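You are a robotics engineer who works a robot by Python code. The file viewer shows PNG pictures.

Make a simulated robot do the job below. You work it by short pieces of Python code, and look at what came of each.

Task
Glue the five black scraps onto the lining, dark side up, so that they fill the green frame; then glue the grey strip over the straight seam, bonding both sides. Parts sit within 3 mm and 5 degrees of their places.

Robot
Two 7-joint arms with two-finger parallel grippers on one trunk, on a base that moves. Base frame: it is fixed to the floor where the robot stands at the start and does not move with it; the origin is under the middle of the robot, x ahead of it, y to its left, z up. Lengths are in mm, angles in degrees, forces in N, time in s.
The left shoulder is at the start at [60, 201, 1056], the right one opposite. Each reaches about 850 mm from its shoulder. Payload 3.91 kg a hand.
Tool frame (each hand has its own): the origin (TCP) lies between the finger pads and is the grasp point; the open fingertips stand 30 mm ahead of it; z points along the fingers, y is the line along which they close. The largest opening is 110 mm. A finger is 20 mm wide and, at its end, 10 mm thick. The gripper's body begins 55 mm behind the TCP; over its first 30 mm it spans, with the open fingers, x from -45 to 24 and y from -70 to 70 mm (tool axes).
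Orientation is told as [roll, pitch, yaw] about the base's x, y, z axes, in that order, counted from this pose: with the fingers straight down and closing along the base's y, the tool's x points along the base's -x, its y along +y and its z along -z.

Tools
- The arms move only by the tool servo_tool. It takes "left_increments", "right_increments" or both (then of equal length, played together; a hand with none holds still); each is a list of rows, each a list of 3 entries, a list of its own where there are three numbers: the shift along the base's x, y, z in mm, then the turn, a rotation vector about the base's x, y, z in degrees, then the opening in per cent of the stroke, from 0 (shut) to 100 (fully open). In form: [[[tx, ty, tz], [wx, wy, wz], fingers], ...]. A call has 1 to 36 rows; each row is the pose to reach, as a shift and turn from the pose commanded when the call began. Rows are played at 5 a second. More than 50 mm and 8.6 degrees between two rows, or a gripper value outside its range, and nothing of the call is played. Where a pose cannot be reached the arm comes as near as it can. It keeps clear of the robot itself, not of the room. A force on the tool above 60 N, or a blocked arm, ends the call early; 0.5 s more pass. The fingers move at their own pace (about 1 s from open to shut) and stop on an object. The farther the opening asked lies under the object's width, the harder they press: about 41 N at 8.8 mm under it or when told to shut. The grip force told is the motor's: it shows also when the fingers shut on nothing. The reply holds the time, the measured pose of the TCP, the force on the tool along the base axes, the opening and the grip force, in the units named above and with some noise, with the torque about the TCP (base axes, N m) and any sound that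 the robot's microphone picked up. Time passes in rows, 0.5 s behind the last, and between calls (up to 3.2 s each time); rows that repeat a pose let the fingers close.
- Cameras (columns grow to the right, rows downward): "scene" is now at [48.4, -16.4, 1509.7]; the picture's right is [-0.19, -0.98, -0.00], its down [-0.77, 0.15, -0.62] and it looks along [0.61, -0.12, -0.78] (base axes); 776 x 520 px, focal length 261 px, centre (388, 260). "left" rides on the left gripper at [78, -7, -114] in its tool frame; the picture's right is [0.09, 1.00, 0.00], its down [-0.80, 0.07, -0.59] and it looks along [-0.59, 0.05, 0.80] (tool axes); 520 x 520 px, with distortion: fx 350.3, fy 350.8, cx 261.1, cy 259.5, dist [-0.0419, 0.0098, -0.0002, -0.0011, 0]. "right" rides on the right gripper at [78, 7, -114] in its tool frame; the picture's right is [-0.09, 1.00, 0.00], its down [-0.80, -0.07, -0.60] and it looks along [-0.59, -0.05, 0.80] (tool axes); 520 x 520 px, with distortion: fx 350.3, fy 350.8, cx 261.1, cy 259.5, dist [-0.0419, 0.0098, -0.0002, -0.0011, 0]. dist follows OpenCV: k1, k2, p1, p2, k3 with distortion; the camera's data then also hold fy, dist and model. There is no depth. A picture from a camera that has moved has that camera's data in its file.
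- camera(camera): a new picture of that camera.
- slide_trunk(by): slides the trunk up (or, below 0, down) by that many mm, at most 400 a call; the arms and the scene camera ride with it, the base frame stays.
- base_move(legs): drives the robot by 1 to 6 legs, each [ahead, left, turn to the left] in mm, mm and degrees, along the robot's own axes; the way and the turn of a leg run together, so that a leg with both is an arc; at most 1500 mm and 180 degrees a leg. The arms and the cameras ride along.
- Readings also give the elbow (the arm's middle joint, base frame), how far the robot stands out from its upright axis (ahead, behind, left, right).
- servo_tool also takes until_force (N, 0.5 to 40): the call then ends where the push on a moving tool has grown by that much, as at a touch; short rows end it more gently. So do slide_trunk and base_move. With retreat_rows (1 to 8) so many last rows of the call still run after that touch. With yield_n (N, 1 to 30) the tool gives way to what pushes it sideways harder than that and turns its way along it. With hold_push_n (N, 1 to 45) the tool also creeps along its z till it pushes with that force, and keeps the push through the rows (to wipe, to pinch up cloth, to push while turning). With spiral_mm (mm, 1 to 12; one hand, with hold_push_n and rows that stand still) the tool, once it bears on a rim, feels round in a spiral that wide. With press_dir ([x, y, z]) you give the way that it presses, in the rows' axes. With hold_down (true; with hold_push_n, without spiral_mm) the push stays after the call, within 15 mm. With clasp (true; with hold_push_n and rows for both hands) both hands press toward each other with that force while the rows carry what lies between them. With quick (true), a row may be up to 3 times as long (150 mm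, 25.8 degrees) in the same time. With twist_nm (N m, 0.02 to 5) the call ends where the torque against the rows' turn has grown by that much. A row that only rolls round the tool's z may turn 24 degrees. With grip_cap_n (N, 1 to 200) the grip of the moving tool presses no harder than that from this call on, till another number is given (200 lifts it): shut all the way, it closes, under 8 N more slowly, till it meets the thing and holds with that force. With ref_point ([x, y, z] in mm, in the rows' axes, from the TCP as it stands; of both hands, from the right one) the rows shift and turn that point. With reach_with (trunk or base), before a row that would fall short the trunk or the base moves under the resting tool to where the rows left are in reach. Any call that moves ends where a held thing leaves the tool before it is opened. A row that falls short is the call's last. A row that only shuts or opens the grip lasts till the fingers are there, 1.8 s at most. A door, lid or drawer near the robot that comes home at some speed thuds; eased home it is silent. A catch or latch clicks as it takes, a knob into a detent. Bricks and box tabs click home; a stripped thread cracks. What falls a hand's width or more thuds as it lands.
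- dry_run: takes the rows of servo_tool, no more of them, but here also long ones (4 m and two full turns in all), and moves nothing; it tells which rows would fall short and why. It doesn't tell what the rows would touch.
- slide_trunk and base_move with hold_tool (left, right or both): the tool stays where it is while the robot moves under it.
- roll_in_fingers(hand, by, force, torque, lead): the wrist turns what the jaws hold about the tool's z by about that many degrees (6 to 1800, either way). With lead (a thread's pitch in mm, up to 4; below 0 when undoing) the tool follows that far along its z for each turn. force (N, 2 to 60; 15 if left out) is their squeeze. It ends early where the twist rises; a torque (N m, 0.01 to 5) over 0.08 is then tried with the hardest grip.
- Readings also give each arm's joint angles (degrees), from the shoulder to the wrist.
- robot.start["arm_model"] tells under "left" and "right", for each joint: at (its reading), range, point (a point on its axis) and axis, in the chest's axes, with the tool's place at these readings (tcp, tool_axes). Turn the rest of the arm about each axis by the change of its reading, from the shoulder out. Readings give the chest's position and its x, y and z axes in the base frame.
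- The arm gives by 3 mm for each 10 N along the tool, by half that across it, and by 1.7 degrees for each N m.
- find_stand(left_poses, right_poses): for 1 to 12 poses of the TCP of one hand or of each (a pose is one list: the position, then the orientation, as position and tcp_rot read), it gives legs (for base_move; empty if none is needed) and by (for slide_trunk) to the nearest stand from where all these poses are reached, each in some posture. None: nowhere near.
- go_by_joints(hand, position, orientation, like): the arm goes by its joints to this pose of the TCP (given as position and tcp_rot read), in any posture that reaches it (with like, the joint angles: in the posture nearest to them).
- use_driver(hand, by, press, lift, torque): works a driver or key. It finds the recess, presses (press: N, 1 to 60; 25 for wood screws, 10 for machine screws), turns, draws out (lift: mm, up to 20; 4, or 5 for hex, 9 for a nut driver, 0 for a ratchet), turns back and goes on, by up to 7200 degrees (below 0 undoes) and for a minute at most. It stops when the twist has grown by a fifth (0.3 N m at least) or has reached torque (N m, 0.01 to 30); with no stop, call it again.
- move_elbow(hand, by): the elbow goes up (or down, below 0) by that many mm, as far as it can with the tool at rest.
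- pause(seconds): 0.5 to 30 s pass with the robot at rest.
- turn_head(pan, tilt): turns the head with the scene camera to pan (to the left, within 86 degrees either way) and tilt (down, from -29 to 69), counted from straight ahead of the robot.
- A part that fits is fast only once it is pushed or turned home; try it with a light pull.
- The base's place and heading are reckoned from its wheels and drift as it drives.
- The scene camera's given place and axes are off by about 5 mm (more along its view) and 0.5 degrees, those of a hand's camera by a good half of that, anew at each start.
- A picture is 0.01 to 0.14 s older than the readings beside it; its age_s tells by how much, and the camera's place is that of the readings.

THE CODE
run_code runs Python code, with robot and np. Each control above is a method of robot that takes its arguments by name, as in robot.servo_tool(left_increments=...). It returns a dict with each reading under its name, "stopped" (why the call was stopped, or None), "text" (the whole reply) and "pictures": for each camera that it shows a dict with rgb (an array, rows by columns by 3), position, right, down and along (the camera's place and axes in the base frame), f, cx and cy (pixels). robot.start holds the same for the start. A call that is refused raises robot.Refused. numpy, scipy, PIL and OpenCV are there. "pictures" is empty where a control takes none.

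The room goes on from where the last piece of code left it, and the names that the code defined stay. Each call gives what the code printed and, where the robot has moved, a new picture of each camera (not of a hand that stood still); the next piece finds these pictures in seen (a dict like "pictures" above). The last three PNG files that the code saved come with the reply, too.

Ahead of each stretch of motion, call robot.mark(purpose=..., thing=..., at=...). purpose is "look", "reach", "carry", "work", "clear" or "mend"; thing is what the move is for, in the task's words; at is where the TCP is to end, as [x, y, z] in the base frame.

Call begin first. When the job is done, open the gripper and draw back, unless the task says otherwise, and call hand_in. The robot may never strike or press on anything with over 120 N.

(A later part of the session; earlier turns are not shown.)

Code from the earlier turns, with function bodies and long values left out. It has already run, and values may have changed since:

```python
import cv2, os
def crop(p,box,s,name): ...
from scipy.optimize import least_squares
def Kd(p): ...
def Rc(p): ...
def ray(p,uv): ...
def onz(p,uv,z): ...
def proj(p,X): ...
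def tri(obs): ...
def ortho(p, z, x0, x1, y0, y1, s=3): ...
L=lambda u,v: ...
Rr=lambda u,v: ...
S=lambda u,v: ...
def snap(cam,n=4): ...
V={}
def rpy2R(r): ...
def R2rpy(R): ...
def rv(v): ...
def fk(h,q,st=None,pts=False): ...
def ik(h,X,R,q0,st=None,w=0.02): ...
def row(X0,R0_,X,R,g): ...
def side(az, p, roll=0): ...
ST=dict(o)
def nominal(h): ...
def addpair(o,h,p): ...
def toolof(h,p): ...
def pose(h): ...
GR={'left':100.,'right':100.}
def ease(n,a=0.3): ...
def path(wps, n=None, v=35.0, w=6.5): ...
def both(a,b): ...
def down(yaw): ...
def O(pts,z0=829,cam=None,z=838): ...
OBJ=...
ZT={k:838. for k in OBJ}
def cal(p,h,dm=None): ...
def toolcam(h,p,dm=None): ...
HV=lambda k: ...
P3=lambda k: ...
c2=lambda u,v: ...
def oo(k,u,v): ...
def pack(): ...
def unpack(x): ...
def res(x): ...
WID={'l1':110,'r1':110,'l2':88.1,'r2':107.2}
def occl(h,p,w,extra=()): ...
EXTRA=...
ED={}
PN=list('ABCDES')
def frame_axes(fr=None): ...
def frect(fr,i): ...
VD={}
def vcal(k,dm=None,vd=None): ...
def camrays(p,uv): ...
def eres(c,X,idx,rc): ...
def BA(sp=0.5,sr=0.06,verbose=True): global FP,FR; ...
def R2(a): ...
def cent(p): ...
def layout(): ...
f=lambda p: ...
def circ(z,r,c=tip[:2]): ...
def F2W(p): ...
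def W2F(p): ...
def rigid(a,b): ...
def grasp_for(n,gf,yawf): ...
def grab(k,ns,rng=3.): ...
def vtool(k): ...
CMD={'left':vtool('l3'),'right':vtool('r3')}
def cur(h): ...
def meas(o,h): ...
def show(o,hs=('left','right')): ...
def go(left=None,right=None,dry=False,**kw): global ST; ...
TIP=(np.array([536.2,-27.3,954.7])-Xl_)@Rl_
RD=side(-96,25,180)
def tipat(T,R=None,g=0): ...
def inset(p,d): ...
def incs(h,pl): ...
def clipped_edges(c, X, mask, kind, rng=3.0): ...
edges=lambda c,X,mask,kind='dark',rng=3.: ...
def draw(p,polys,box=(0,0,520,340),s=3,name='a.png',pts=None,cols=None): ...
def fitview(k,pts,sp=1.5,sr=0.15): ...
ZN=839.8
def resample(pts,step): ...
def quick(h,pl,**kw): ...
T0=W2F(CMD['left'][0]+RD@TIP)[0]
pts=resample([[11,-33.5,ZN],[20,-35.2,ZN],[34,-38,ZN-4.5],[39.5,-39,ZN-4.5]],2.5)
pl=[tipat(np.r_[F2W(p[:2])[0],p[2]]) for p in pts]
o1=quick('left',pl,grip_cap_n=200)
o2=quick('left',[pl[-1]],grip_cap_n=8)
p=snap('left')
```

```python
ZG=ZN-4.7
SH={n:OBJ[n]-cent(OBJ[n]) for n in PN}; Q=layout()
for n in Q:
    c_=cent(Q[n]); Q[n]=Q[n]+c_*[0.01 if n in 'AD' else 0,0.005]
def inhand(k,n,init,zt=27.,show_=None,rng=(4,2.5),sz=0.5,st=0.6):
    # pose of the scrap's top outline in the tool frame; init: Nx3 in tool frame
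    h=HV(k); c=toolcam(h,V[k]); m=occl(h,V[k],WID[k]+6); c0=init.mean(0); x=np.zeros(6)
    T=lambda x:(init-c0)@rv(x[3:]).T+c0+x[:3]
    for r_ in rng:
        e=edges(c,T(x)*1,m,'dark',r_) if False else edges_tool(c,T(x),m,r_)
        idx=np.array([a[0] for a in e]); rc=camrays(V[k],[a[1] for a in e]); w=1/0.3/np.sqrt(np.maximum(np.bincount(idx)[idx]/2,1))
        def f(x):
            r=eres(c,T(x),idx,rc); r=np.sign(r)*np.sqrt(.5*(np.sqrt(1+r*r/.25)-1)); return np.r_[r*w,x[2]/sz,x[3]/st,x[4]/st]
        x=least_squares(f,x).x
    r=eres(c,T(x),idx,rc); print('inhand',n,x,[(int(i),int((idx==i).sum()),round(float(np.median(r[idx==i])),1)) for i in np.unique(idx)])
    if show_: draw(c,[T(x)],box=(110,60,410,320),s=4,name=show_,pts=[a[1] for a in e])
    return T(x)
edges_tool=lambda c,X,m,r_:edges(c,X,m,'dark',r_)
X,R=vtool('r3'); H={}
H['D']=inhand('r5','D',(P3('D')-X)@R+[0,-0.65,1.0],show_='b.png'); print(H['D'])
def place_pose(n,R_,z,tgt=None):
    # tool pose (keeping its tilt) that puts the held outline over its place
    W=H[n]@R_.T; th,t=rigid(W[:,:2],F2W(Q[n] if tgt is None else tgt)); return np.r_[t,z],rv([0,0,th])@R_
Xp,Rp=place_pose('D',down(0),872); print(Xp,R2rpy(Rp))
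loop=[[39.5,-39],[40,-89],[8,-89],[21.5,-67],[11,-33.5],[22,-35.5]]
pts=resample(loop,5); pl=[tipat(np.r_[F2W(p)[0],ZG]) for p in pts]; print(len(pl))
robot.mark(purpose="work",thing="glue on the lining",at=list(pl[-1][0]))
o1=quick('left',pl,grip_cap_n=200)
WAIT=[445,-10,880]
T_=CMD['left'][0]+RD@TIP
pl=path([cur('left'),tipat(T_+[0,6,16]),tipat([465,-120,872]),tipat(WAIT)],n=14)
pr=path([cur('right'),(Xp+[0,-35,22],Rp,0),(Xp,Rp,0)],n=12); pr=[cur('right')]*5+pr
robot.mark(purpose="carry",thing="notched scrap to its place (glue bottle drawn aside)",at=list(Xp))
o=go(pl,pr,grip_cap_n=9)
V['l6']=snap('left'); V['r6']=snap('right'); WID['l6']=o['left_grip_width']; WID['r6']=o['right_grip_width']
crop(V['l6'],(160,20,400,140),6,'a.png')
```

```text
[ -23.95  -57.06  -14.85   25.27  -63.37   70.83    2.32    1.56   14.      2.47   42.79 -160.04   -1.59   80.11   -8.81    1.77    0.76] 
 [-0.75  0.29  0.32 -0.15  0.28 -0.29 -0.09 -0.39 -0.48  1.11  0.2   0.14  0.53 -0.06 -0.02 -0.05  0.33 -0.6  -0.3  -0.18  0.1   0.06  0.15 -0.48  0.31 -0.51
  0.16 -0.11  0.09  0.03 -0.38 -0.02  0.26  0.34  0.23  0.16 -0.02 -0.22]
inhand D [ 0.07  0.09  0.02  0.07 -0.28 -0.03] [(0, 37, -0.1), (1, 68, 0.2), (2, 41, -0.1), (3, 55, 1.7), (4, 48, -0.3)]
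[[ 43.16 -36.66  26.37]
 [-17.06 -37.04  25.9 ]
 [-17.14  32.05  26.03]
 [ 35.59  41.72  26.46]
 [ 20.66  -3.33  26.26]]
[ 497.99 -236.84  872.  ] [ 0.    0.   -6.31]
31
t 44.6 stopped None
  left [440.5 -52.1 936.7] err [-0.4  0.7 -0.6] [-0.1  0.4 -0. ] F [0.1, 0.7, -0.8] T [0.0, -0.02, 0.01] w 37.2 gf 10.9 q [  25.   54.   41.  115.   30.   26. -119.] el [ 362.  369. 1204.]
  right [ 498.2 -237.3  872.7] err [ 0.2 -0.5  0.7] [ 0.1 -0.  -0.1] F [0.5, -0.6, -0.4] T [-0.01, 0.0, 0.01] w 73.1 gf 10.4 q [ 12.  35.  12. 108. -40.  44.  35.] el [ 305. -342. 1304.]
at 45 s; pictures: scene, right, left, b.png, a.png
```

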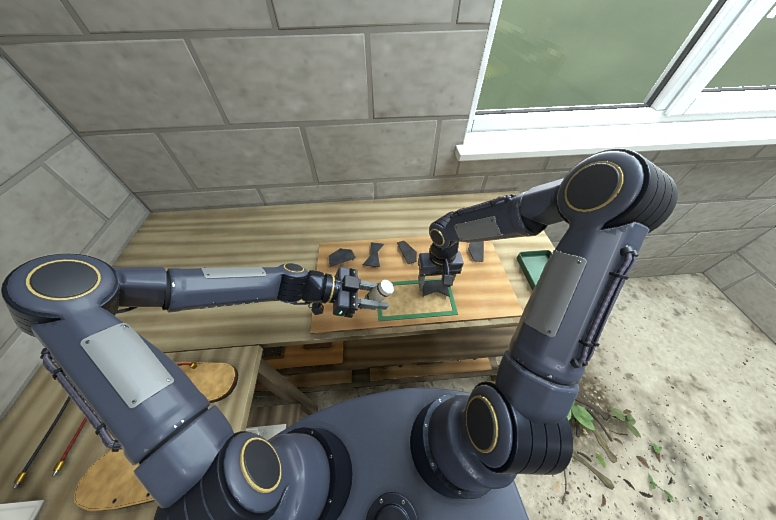

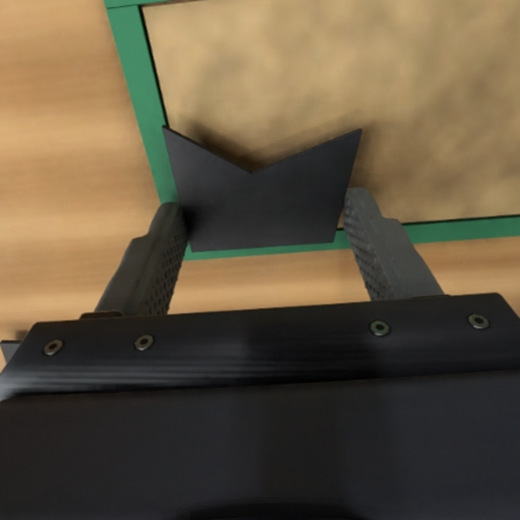

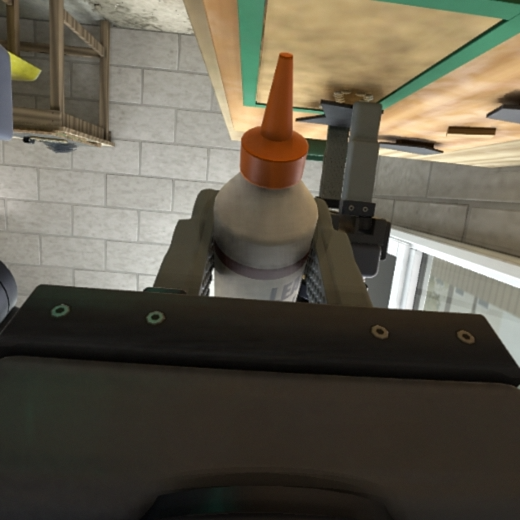

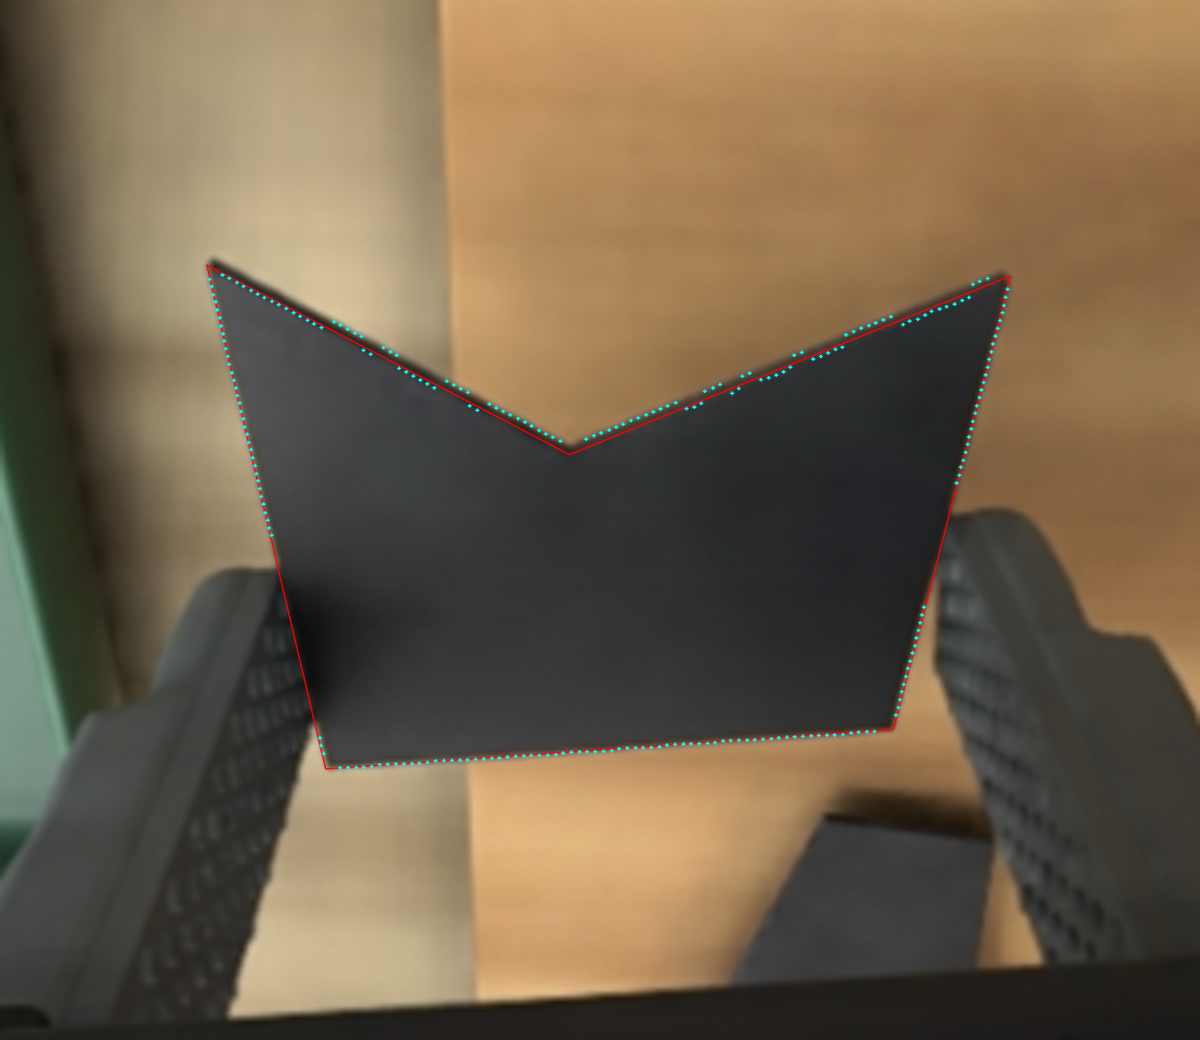

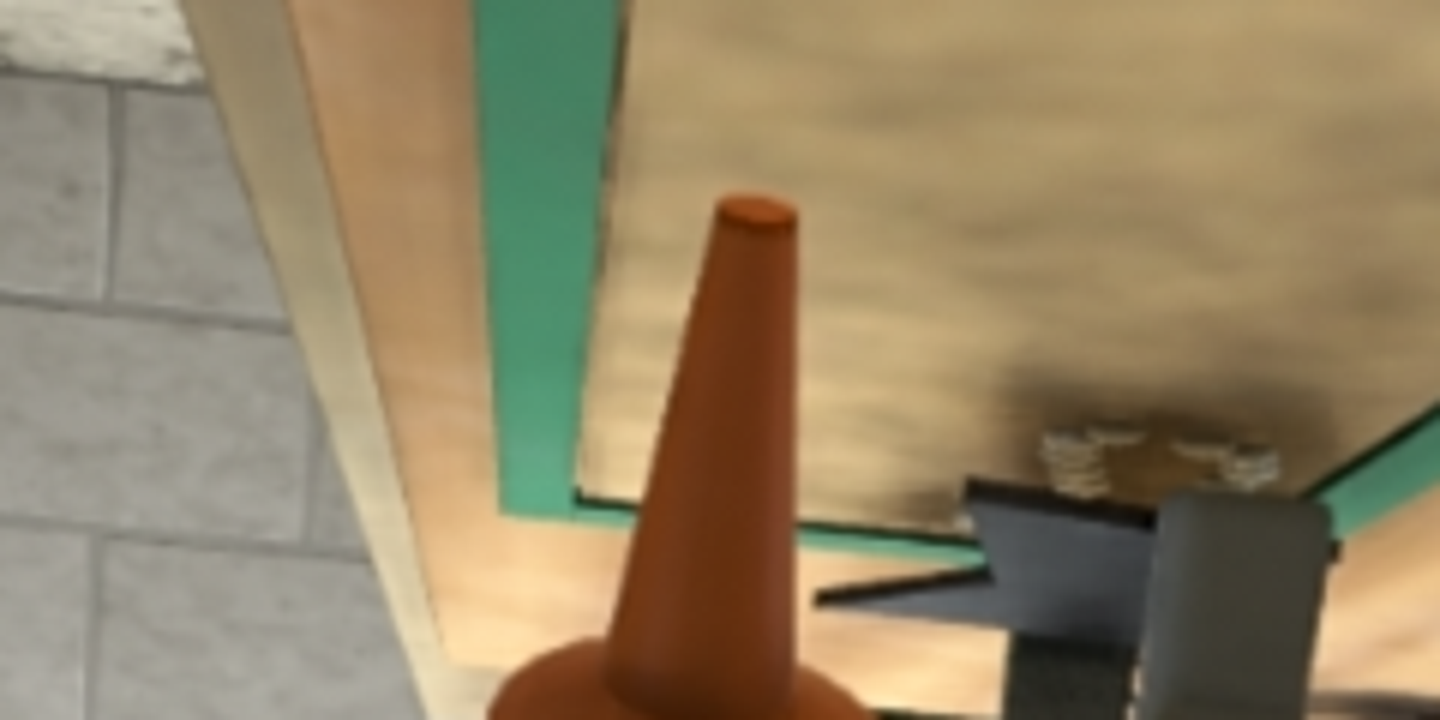

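```python
TH=2.4
def inhand(k,n,init,show_=None,rng=(4,3),sz=0.5,st=0.5):
    h=HV(k); c=toolcam(h,V[k]); m=occl(h,V[k],WID[k]+2); c0=init.mean(0); x=np.zeros(6)
    T=lambda x:(init-c0)@rv(x[3:]).T+c0+x[:3]
    for r_ in rng:
        e=edges(c,T(x),m,'dark',r_); idx=np.array([a[0] for a in e]); rc=camrays(V[k],[a[1] for a in e]); w=1/0.3/np.sqrt(np.maximum(np.bincount(idx)[idx]/2,1))
        P_=T(x); sg=np.sign(np.sum(P_[:,0]*np.roll(P_[:,1],-1)-np.roll(P_[:,0],-1)*P_[:,1])); d=np.roll(P_,-1,0)-P_
        face=(np.sum(sg*np.c_[d[:,1],-d[:,0]]*(c['position']-P_)[:,:2],1)>0)[idx]
        def rr(x):
            a=eres(c,T(x),idx,rc); b=eres(c,T(x)+[0,0,TH],idx,rc); return np.where(face&(np.abs(b)<np.abs(a)),b,a)
        def f(x):
            r=rr(x); r=np.sign(r)*np.sqrt(.5*(np.sqrt(1+r*r/.25)-1)); return np.r_[r*w*np.where(face,.4,1),x[2]/sz,x[3]/st,x[4]/st]
        x=least_squares(f,x).x
    r=rr(x); print('inhand',n,x,[(int(i),int((idx==i).sum()),round(float(np.median(r[idx==i])),1)) for i in np.unique(idx)])
    if show_: draw(c,[T(x)],box=(110,60,410,320),s=4,name=show_,pts=[a[1] for a in e])
    return T(x)
X,R=vtool('r3'); H['D']=inhand('r6','D',(P3('D')-X)@R+[0,-0.65,1.0]); print(H['D'])
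def heldmask(k,n): return [cv2.convexHull(proj(toolcam('right',V[k]),np.r_[H[n],H[n]+[0,0,3]]).astype(np.int32))[:,0]]
def fitedges(k,ns,sp=1.0,sr=0.08,rng=(5,3,2.5)):
    VD.setdefault(k,np.zeros(6))
    for r_ in rng:
        grab(k,ns,r_); E=[(n,np.array([e[0] for e in ED[k,n]]),camrays(V[k],[e[1] for e in ED[k,n]])) for n in ns if len(ED[k,n])]
        def f(v):
            c=vcal(k,None,v); r=[v[:3]/sp,v[3:]/sr]
            for n,idx,rc in E:
                e=eres(c,P3(n),idx,rc); r.append(np.sign(e)*np.sqrt(.5*(np.sqrt(1+e*e/.25)-1))/0.3/np.sqrt(np.maximum(np.bincount(idx)[idx]/2,1)))
            return np.concatenate(r)
        VD[k]=least_squares(f,VD[k]).x
    c=vcal(k); print(k,VD[k],[(n,[(int(i),int((idx==i).sum()),round(float(np.median(eres(c,P3(n),idx,rc)[idx==i])),1)) for i in np.unique(idx)]) for n,idx,rc in E])
EXTRA['r6']=heldmask('r6','D'); fitedges('r6',['F','I'])
def landing(k,n,name='a.png'):
    X,R=vtool(k); W=X+H[n]@R.T; tg=F2W(Q[n]); th,t=rigid(W[:,:2],tg); d=R2(th)@X[:2]+t-X[:2]
    print('tool',X,R2rpy(R),'cmd',CMD['right'][0],'scrap z',W[:,2],'frame z',ZT['F'],'\nnow (frame)',W2F(W).round(1).tolist(),'\nwant',Q[n].round(1).tolist(),'\nshift',d,'turn',th)
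    draw(vcal(k),[P3('F'),P3('I'),W,np.c_[tg,W[:,2]]],box=(60,0,520,300),s=3,name=name,cols=[(255,0,0),(255,0,0),(255,255,0),(0,255,255)])
    return d,th
d,th=landing('r6','D')
```

```text
inhand D [-0.04  0.07 -0.14 -0.02 -0.04 -0.11] [(0, 34, -0.0), (1, 68, 0.0), (2, 28, 0.0), (3, 51, 0.3), (4, 48, -0.1)]
[[ 43.   -36.72  26.13]
 [-17.22 -37.02  25.91]
 [-17.21  32.08  25.94]
 [ 35.55  41.67  26.14]
 [ 20.55  -3.36  26.06]]
r6 [ 0.96  0.59 -0.3   0.02 -0.01 -0.  ] [('F', [(1, 100, 0.1), (2, 42, 0.1)]), ('I', [(1, 60, -0.1), (2, 46, -0.1)])]
tool [ 498.22 -237.3   871.84] [ 0.13  0.09 -6.38] cmd [ 497.99 -236.84  872.  ] scrap z [845.7  845.82 845.95 845.86 845.81] frame z 834.3840205997496 
now (frame) [[-10.3, -99.7], [49.9, -100.2], [50.2, -31.1], [-2.5, -21.3], [12.3, -66.4]] 
want [[-10.6, -99.3], [49.6, -99.8], [49.9, -30.7], [-2.8, -20.9], [12.0, -66.0]] 
shift [-0.31  0.41] turn -0.012444387575085907
at 45 s; pictures: a.png
```

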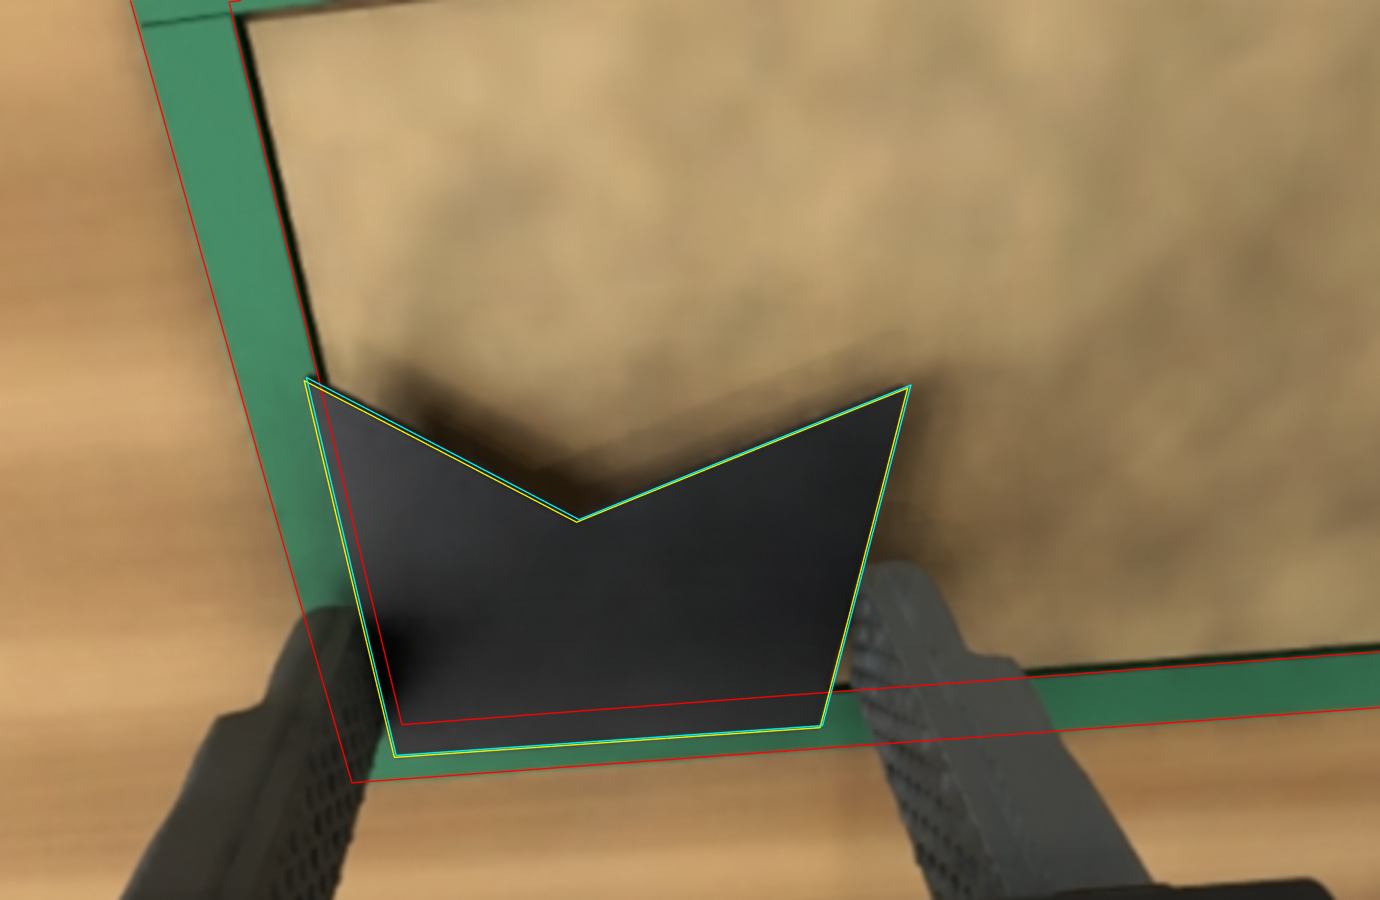

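```python
c=vcal('r6'); draw(c,[P3('F'),P3('I')],box=(95,0,215,40),s=12,name='a.png'); draw(c,[P3('F'),P3('I')],box=(400,195,520,255),s=12,name='b.png',pts=[e[1] for n in 'FI' for e in ED['r6',n]])
print(proj(c,P3('I')[1]))
```

```text
[[135.89   0.15]]
at 45 s; pictures: a.png, b.png
```

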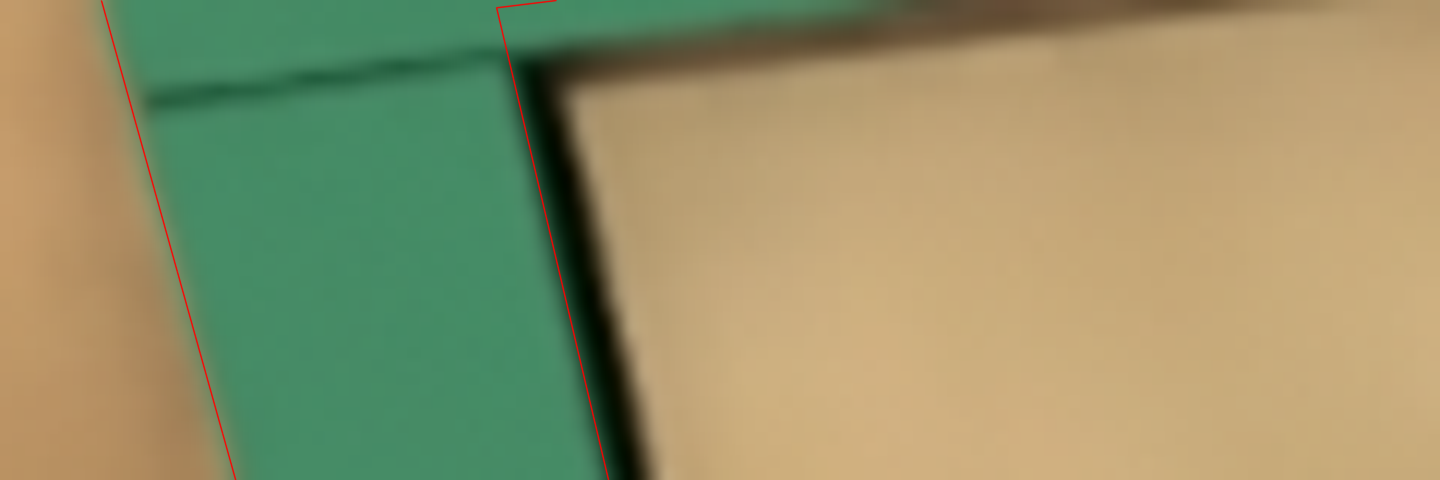

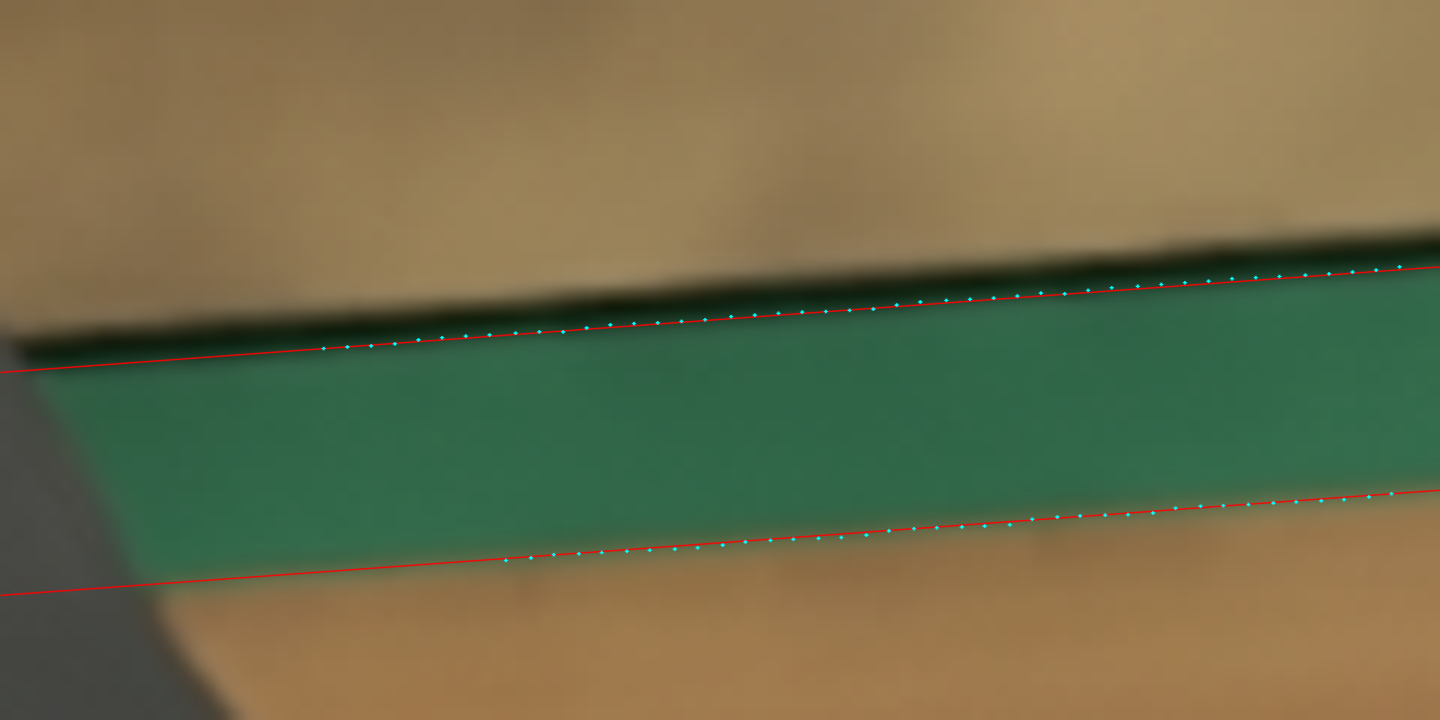

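```python
zz=lambda u,v:np.array([95+u/12-.5,v/12-.5])
ED['r6','I']=[e for e in ED['r6','I'] if e[0]!=0]+[(0,zz(*a)) for a in ((160,101),(240,90),(320,78),(400,66),(480,55),(600,41),(700,28),(800,15))]
BA(sp=0.9,sr=0.08)
X,R=vtool('r3'); H['D']=inhand('r6','D',(P3('D')-X)@R+[0,-0.65,1.0]); print(H['D'])
d,th=landing('r6','D')
```

```text
l1 A [-0.1, -0.0, 0.0, -0.0, 0.0]; l1 B [0.1, -0.1, 0.7, 0.1, 0.4, 0.1]; l1 C [-0.5, -0.0, -0.0, -0.1]; l1 D [0.4, 0.1, -0.0, 0.0]; l1 S [-0.0, -0.0, 0.0, 0.0]; l1 F [0.1, -0.3, -0.1, -0.3]; l1 I [0.3, 0.1, 0.2, 0.2]; r1 B [-0.1, -0.1]; r1 D [2.5, 0.1, 0.1, 0.6, 0.1]; r1 E [-0.2, 0.1, 0.2, 0.0, 0.2]; r1 F [0.1, 1.1, -0.2, -0.4]; r1 I [-0.5, -0.5, 0.6, 0.2]; l2 A [0.0, -0.0, 0.0]; l2 B [0.0, 0.1, -0.1, 0.0, -0.1, 0.0]; l2 C [-0.1, 0.0, 0.0, -0.0, 0.1]; l2 D [-0.1, 0.0, 0.1, -0.1, -0.0]; l2 E [-0.0, -0.1, 0.0, -0.1]; l2 F [-0.0, -0.1, 0.0]; l2 I [0.3, 0.0]; r2 C [-0.0]; r2 D [-0.1, -0.0, -0.1, 0.0, 0.1]; r2 E [-0.0, -0.0, -0.1]; r2 F [-0.0]; r2 I [0.0, 0.0]; r3 D [0.0, -0.1, -0.0, -0.1, -0.1]; l3 B [-0.0, -0.1, -0.0, -0.0, -0.0]; l3 C [0.4, -0.0, 0.1, 0.0, 0.0]; l3 D [0.1, -0.1, -0.1]; l3 E [-0.0, -0.1, -0.1, 0.0, 0.1]; l3 F [-0.1, -0.1, 0.0]; l3 I [-0.1, 0.3]; l5 F [0.1, 0.0]; l5 I [-0.0, -0.0]; l5 E [0.1, -0.1, 0.1, 0.0, -0.1]; r6 F [0.2, 0.1]; r6 I [0.0, -0.1, -0.2]; 
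DM {'left': array([ 1.57,  0.24, -3.56,  0.16,  0.05, -0.14]), 'right': array([ 1.39, -1.73,  0.32, -0.08, -0.33, -0.24])} 
sd [ 0.2   0.23  0.66  0.07  0.05  0.06  0.32  0.37  0.66  0.1   0.11  0.08  0.55  0.52 12.34  0.07  0.63  0.36  0.41  0.07  0.15  0.22  0.12  0.2 ] 
z 841.550977194767 834.2052166344156 837.6941766321168 FP [ 9.51 27.92] FR [ 472.2  -171.14   -6.1    62.67  112.59   51.05  100.99] cost 139.87467324570545
l1 [-0.2  -1.13 -0.18 -0.06  0.04 -0.02]
l2 [-0.18 -0.92 -0.03 -0.06  0.05  0.  ]
l3 [-0.3   0.06 -0.06  0.04 -0.   -0.01]
l5 [ 1.49  0.87 -1.77 -0.   -0.02  0.04]
r1 [-0.27 -0.05  0.86  0.02 -0.03  0.  ]
r2 [ 0.12 -0.58  0.62 -0.01 -0.   -0.  ]
r3 [-0.71  1.02  0.03  0.01  0.01 -0.01]
r6 [ 0.05  0.75  0.53  0.04 -0.01 -0.03]
inhand D [-0.03  0.07 -0.16 -0.02 -0.04 -0.11] [(0, 34, -0.0), (1, 68, 0.0), (2, 29, 0.0), (3, 53, 0.3), (4, 48, -0.1)]
[[ 42.97 -36.75  26.14]
 [-17.32 -37.06  25.92]
 [-17.32  32.11  25.95]
 [ 35.48  41.72  26.14]
 [ 20.48  -3.36  26.07]]
tool [ 497.3  -237.14  872.68] [ 0.14  0.1  -6.41] cmd [ 497.99 -236.84  872.  ] scrap z [846.53 846.64 846.78 846.71 846.64] frame z 834.2052166344156 
now (frame) [[-11.2, -99.4], [49.1, -100.0], [49.4, -30.9], [-3.3, -21.0], [11.4, -66.1]] 
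want [[-10.6, -99.3], [49.6, -99.8], [49.9, -30.7], [-2.8, -20.9], [12.0, -66.0]] 
shift [0.53 0.09] turn 0.0587066495960053
at 45 s; pictures: a.png
```

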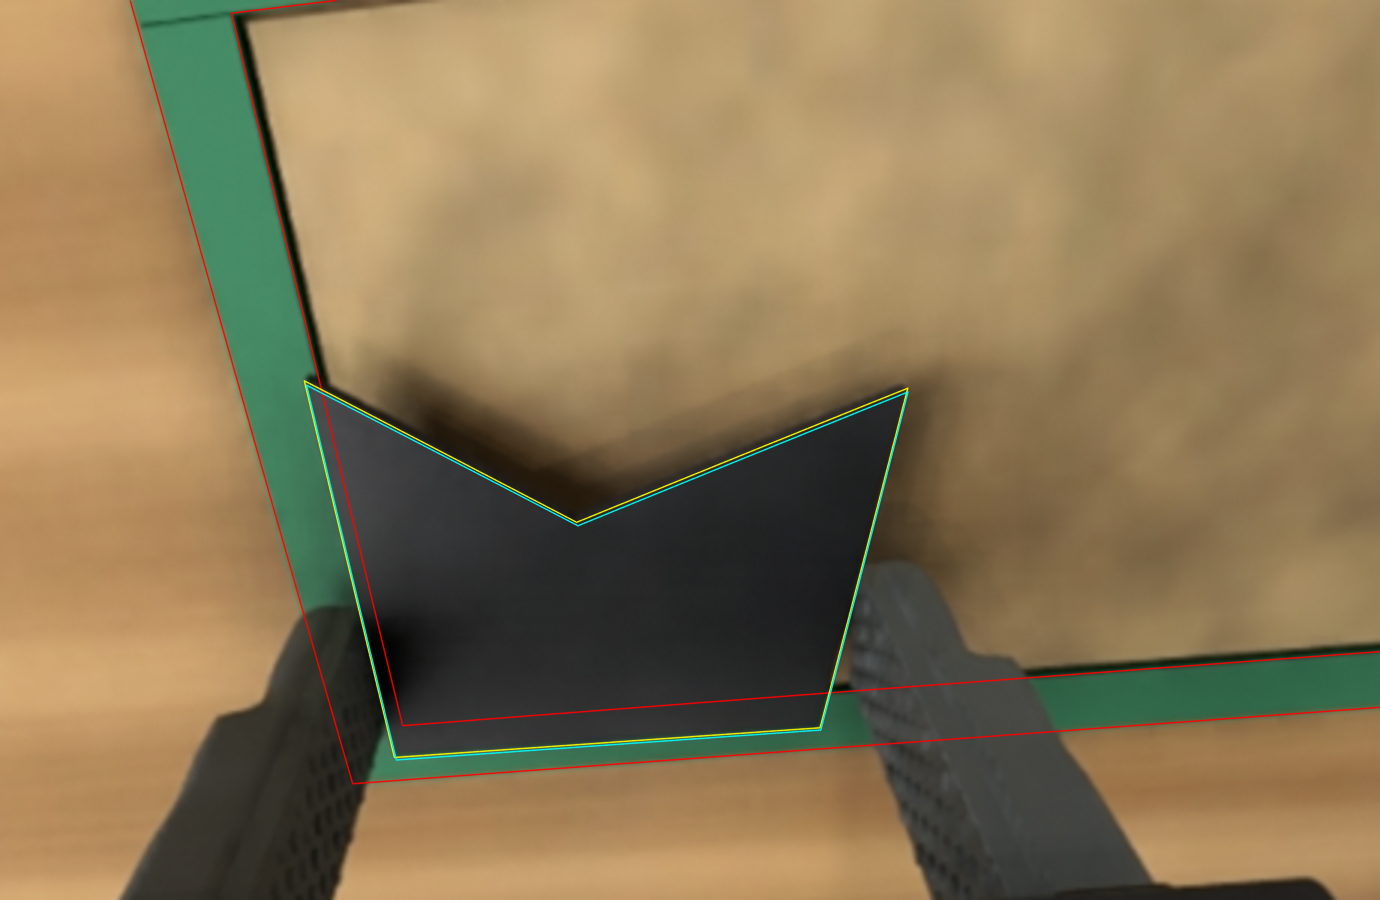

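```python
X,R=CMD['right']; R_=rv([0,0,th])@R; X_=X+np.r_[d,0]
pr=[(X_-[0,0,z],R_,0) for z in (2.5,5,7,8,8.8,9.5,10.2,10.9,11.6,12.3)]
robot.mark(purpose="carry",thing="notched scrap onto the glue",at=list(X_-[0,0,9.5]))
o=go(right=pr,until_force=2); print(o['text'][:300])
def look(k,held=None,ns=('F','I')):
    h=HV(k); V[k]=snap(h); WID[k]=ST[h+'_grip_width']
    if held:
        H[held]=inhand(k,held,H[held]); EXTRA[k]=heldmask(k,held)
    fitedges(k,ns)
look('r7','D'); d,th=landing('r7','D'); crop(snap('left'),(270,70,400,140),10,'b.png')
```

```text
t 46.4 stopped stopped in row 6 (right hand): the force on the tool changed by as much as was asked; the commanded pose now lies on the row's line, as far along as the tool got
  right [ 498.7 -237.6  864.8] err [0. 0. 0.] [0. 0. 0.] F [0.0, -0.2, 0.6] T [0.0, -0.01, 0.02] w 73.1 gf 10.3 q [ 12.  36.  11. 108. -40.  43.  35.] el [ 313. -342. 1299.]
  * stopped in row 6 (right hand) the force on the tool changed by as much as was asked; the commanded pose now lies on the row's line, as far along as the tool got
clock: 46.4
left_position: [440.3, -51.3, 937.2]
left_tcp_rot: [-0.9, -65.1, -95.2]
left_contact_force: [0.1, -0.1, -1.1]
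left_wrist_torque: [0.0, 0.0, 0.02]
left_grip_width: 37.2
left_finger_force: 10.4
left_joint angles: [24.7, 53.9, 40.9, 114.7, 30.4, 26.5, -119.3]
left_elbow: [361.9, 368.7, 1203
inhand D [ 0.04 -0.01 -0.08 -0.04 -0.03 -0.03] [(0, 34, 0.0), (1, 68, 0.0), (2, 29, 0.0), (3, 56, 0.1), (4, 48, 0.0)]
r7 [ 1.19 -0.35  0.61  0.02 -0.02 -0.02] [('F', [(1, 101, 0.0), (2, 115, 0.1)]), ('I', [(1, 60, -0.0), (2, 44, -0.1)])]
tool [ 498.7  -237.88  864.5 ] [ 0.17  0.12 -6.36] cmd [ 498.66 -237.62  864.8 ] scrap z [838.39 838.51 838.73 838.66 838.54] frame z 834.2052166344156 
now (frame) [[-9.8, -100.1], [50.5, -100.6], [50.8, -31.4], [-2.0, -21.6], [12.9, -66.8]] 
want [[-10.6, -99.3], [49.6, -99.8], [49.9, -30.7], [-2.8, -20.9], [12.0, -66.0]] 
shift [-0.81  0.82] turn -0.022790481027570367
at 46 s; pictures: scene, right, a.png, b.png
```

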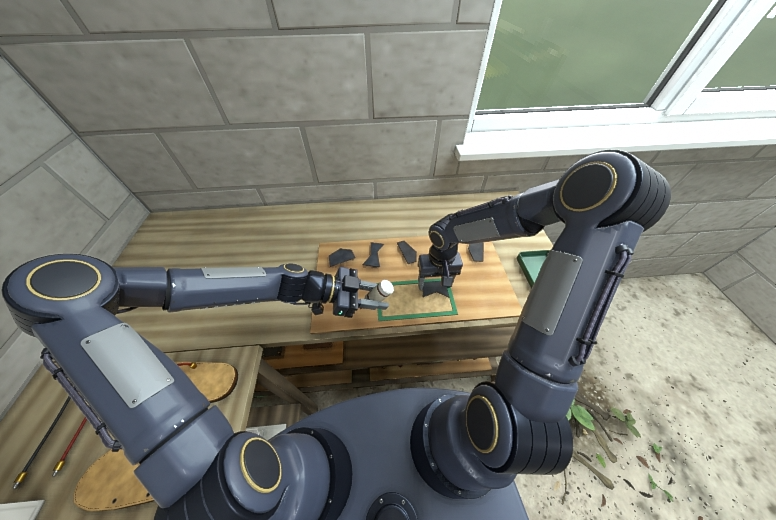

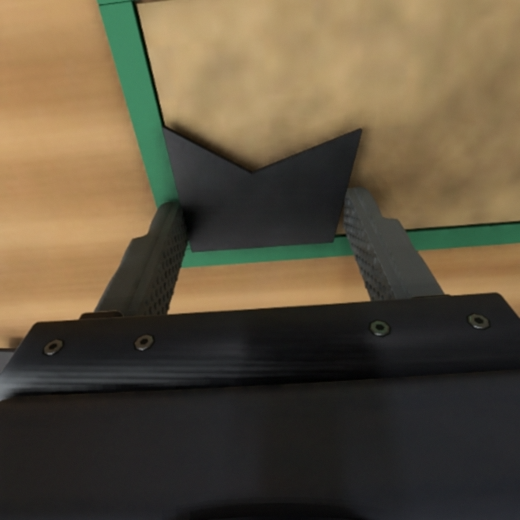

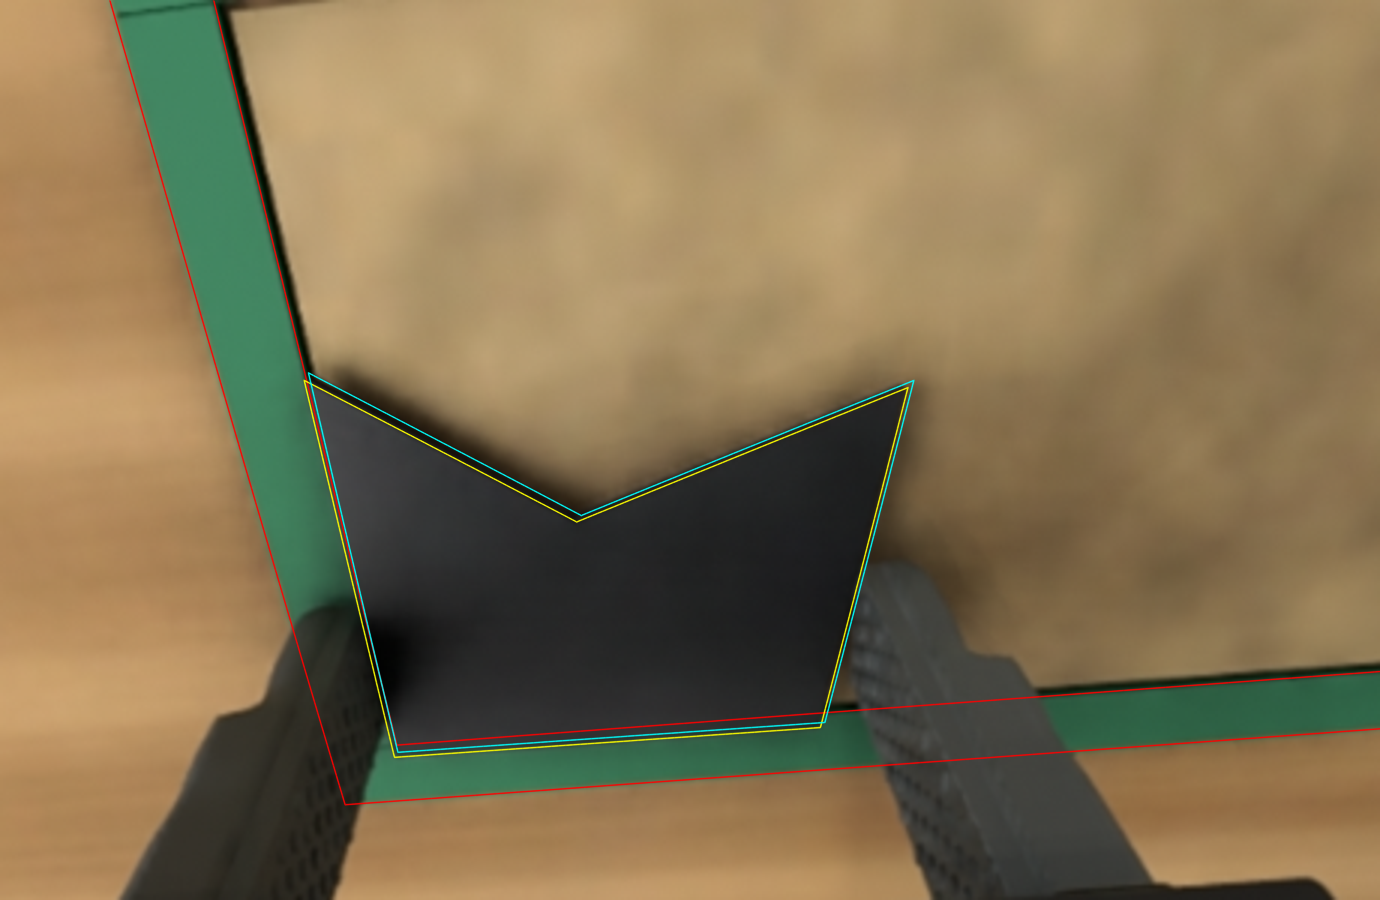

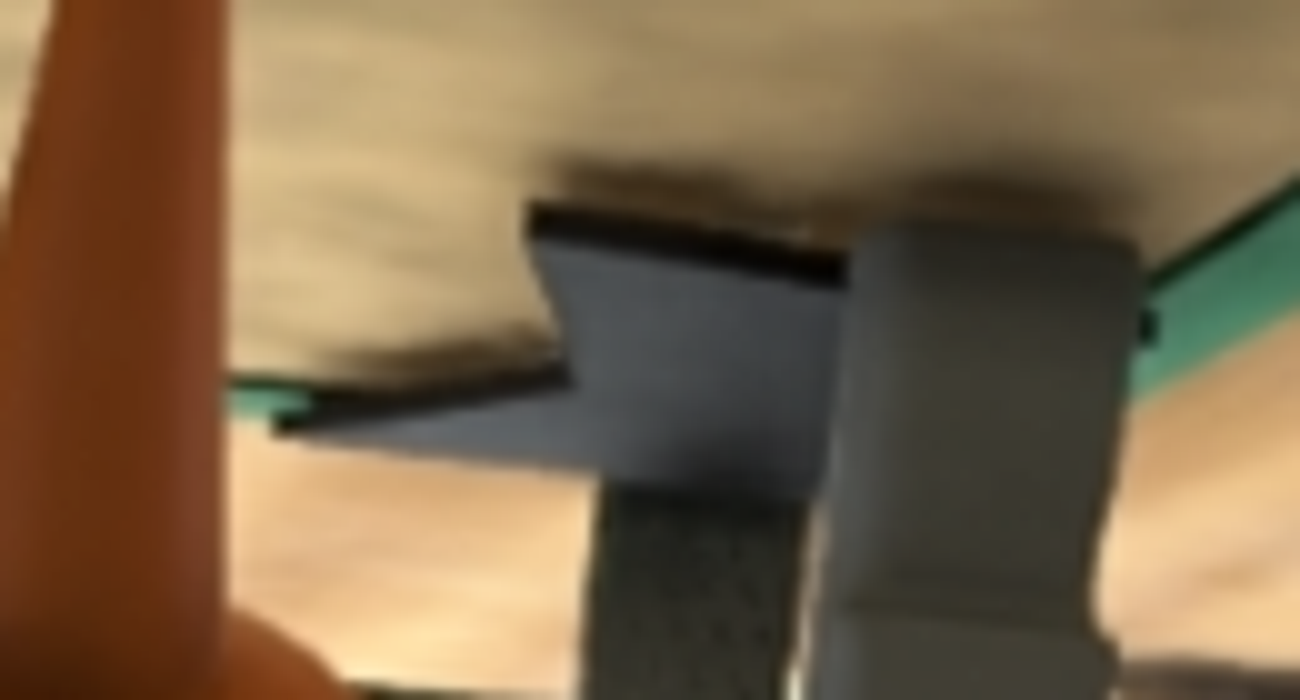

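```python
MAN={}
def fitedges(k,ns,sp=1.0,sr=0.08,rng=(5,3,2.5)):
    VD.setdefault(k,np.zeros(6))
    for r_ in rng:
        grab(k,ns,r_)
        for n,i,uv in MAN.get(k,()): ED[k,n].append((i,np.array(uv,float)))
        E=[(n,np.array([e[0] for e in ED[k,n]]),camrays(V[k],[e[1] for e in ED[k,n]])) for n in ns if len(ED[k,n])]
        def f(v):
            c=vcal(k,None,v); r=[v[:3]/sp,v[3:]/sr]
            for n,idx,rc in E:
                e=eres(c,P3(n),idx,rc); r.append(np.sign(e)*np.sqrt(.5*(np.sqrt(1+e*e/.25)-1))/0.3/np.sqrt(np.maximum(np.bincount(idx)[idx]/2,1)))
            return np.concatenate(r)
        VD[k]=least_squares(f,VD[k]).x
    c=vcal(k); print(k,VD[k],[(n,[(int(i),int((idx==i).sum()),round(float(np.median(eres(c,P3(n),idx,rc)[idx==i])),1)) for i in np.unique(idx)]) for n,idx,rc in E])
g_=V['r7']['rgb'][:9,:,1].astype(float); pts=[]
for u in range(102,124,3):
    w=np.clip(np.median(g_[:,u])-g_[:,u]-4,0,None); pts.append((u,(w*np.arange(9)).sum()/w.sum()))
print(pts); MAN['r7']=[('I',0,p) for p in pts]
fitedges('r7',['F','I']); d,th=landing('r7','D')
```

```text
[(102, np.float64(4.432835820895522)), (105, np.float64(4.06)), (108, np.float64(3.4603174603174605)), (111, np.float64(3.096774193548387)), (114, np.float64(2.761904761904762)), (117, np.float64(2.230769230769231)), (120, np.float64(2.0508474576271185)), (123, np.float64(1.375))]
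r7 [ 0.63 -0.06  1.38  0.03 -0.02 -0.04] [('F', [(1, 101, 0.1), (2, 114, 0.1)]), ('I', [(0, 8, -0.0), (1, 60, -0.1), (2, 44, -0.2)])]
tool [ 498.14 -237.6   865.27] [ 0.18  0.12 -6.38] cmd [ 498.66 -237.62  864.8 ] scrap z [839.15 839.27 839.51 839.44 839.31] frame z 834.2052166344156 
now (frame) [[-10.4, -99.8], [49.9, -100.4], [50.2, -31.2], [-2.6, -21.4], [12.3, -66.5]] 
want [[-10.6, -99.3], [49.6, -99.8], [49.9, -30.7], [-2.8, -20.9], [12.0, -66.0]] 
shift [-0.25  0.53] turn -0.005712142533185824
at 46 s; pictures: a.png
```

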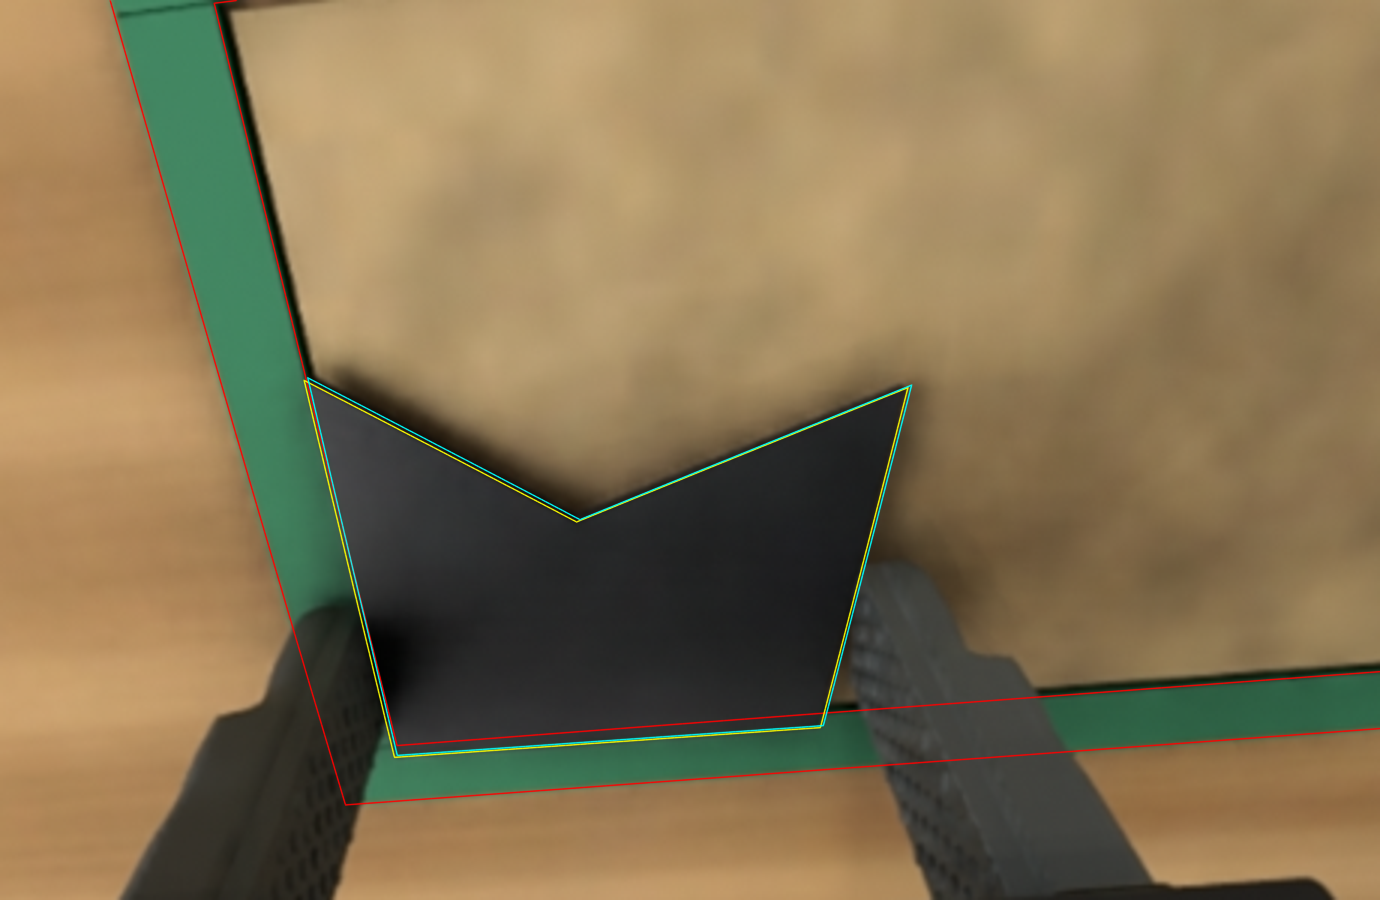

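```python
X,R=CMD['right']; X_=X+[-0.3,0.6,0.15]
pr=[(X_,R,0),(X_,R,0),(X_,R,75),(X_,R,75),(X_+[0,0,1],R,75),(X_+[0,0,7],R,75)]
Xc=np.r_[F2W([32,-63])[0],X_[2]+11]
pr+=[(X_+[0,0,11],R,45),(Xc,R,14),(Xc,R,14)]
robot.mark(purpose="clear",thing="notched scrap",at=list(Xc))
o=go(right=pr)
ZP=ZT['F']-1.3+TH
def placed(k,n,init=None,z=None,name=None,rng=(4,3,2.5)):
    # outline of a laid scrap, in the frame's axes
    c=vcal(k); m=occl(HV(k),V[k],WID[k],EXTRA.get(k,())); P0=F2W(Q[n] if init is None else init); c0=P0.mean(0); z=ZP if z is None else z
    T=lambda x:np.c_[(P0-c0)@R2(x[2]).T+c0+x[:2],np.full(len(P0),z)]; x=np.zeros(3)
    for r_ in rng:
        e=edges(c,T(x),m,'dark',r_); idx=np.array([a[0] for a in e]); rc=camrays(V[k],[a[1] for a in e]); w=1/0.3/np.sqrt(np.maximum(np.bincount(idx)[idx]/2,1))
        P_=T(x); sg=np.sign(np.sum(P_[:,0]*np.roll(P_[:,1],-1)-np.roll(P_[:,0],-1)*P_[:,1])); d=np.roll(P_,-1,0)-P_
        face=(np.sum(sg*np.c_[d[:,1],-d[:,0]]*(c['position']-P_)[:,:2],1)>0)[idx]
        def rr(x):
            a=eres(c,T(x),idx,rc); b=eres(c,T(x)-[0,0,TH],idx,rc); return np.where(face&(np.abs(b)<np.abs(a)),b,a)
        def f(x):
            r=rr(x); return np.sign(r)*np.sqrt(.5*(np.sqrt(1+r*r/.25)-1))*w*np.where(face,.5,1)
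        x=least_squares(f,x).x
    r=rr(x); out=W2F(T(x)); th,t=rigid(Q[n],out)
    print('placed',n,'off',(cent(out)-cent(Q[n])).round(2),'turn',round(th,2),[(int(i),int((idx==i).sum()),round(float(np.median(r[idx==i])),1)) for i in np.unique(idx)],out.round(1).tolist())
    if name: draw(c,[P3('F'),P3('I'),T(x)],box=(60,0,520,300),s=3,name=name,cols=[(255,0,0),(255,0,0),(255,255,0)],pts=[a[1] for a in e])
    return out
look('r8'); PL={}; PL['D']=placed('r8','D',name='a.png'); crop(snap('left'),(270,70,400,140),10,'b.png')
```

```text
t 49.1 stopped None
  right [ 497.6 -235.9  876.7] err [0.3 1.3 0.8] [-0.   0.2 -0.1] F [0.3, 0.9, -0.3] T [-0.01, -0.06, -0.03] w 67.0 gf 0.4 q [ 11.  35.  12. 108. -39.  45.  34.] el [ 302. -341. 1306.]
r8 [-0.42 -0.2   0.61  0.01  0.    0.01] [('F', [(1, 100, -0.0), (2, 114, -0.3)]), ('I', [(1, 96, 0.1), (2, 116, 0.3)])]
placed D off [0.85 0.94] turn -0.07 [(0, 36, 1.2), (1, 63, 0.0), (2, 29, 0.1), (3, 51, 0.4), (4, 44, -0.2)] [[-9.8, -98.3], [50.4, -98.9], [50.8, -29.8], [-1.9, -19.9], [12.8, -65.1]]
at 52 s; pictures: scene, right, a.png, b.png
```

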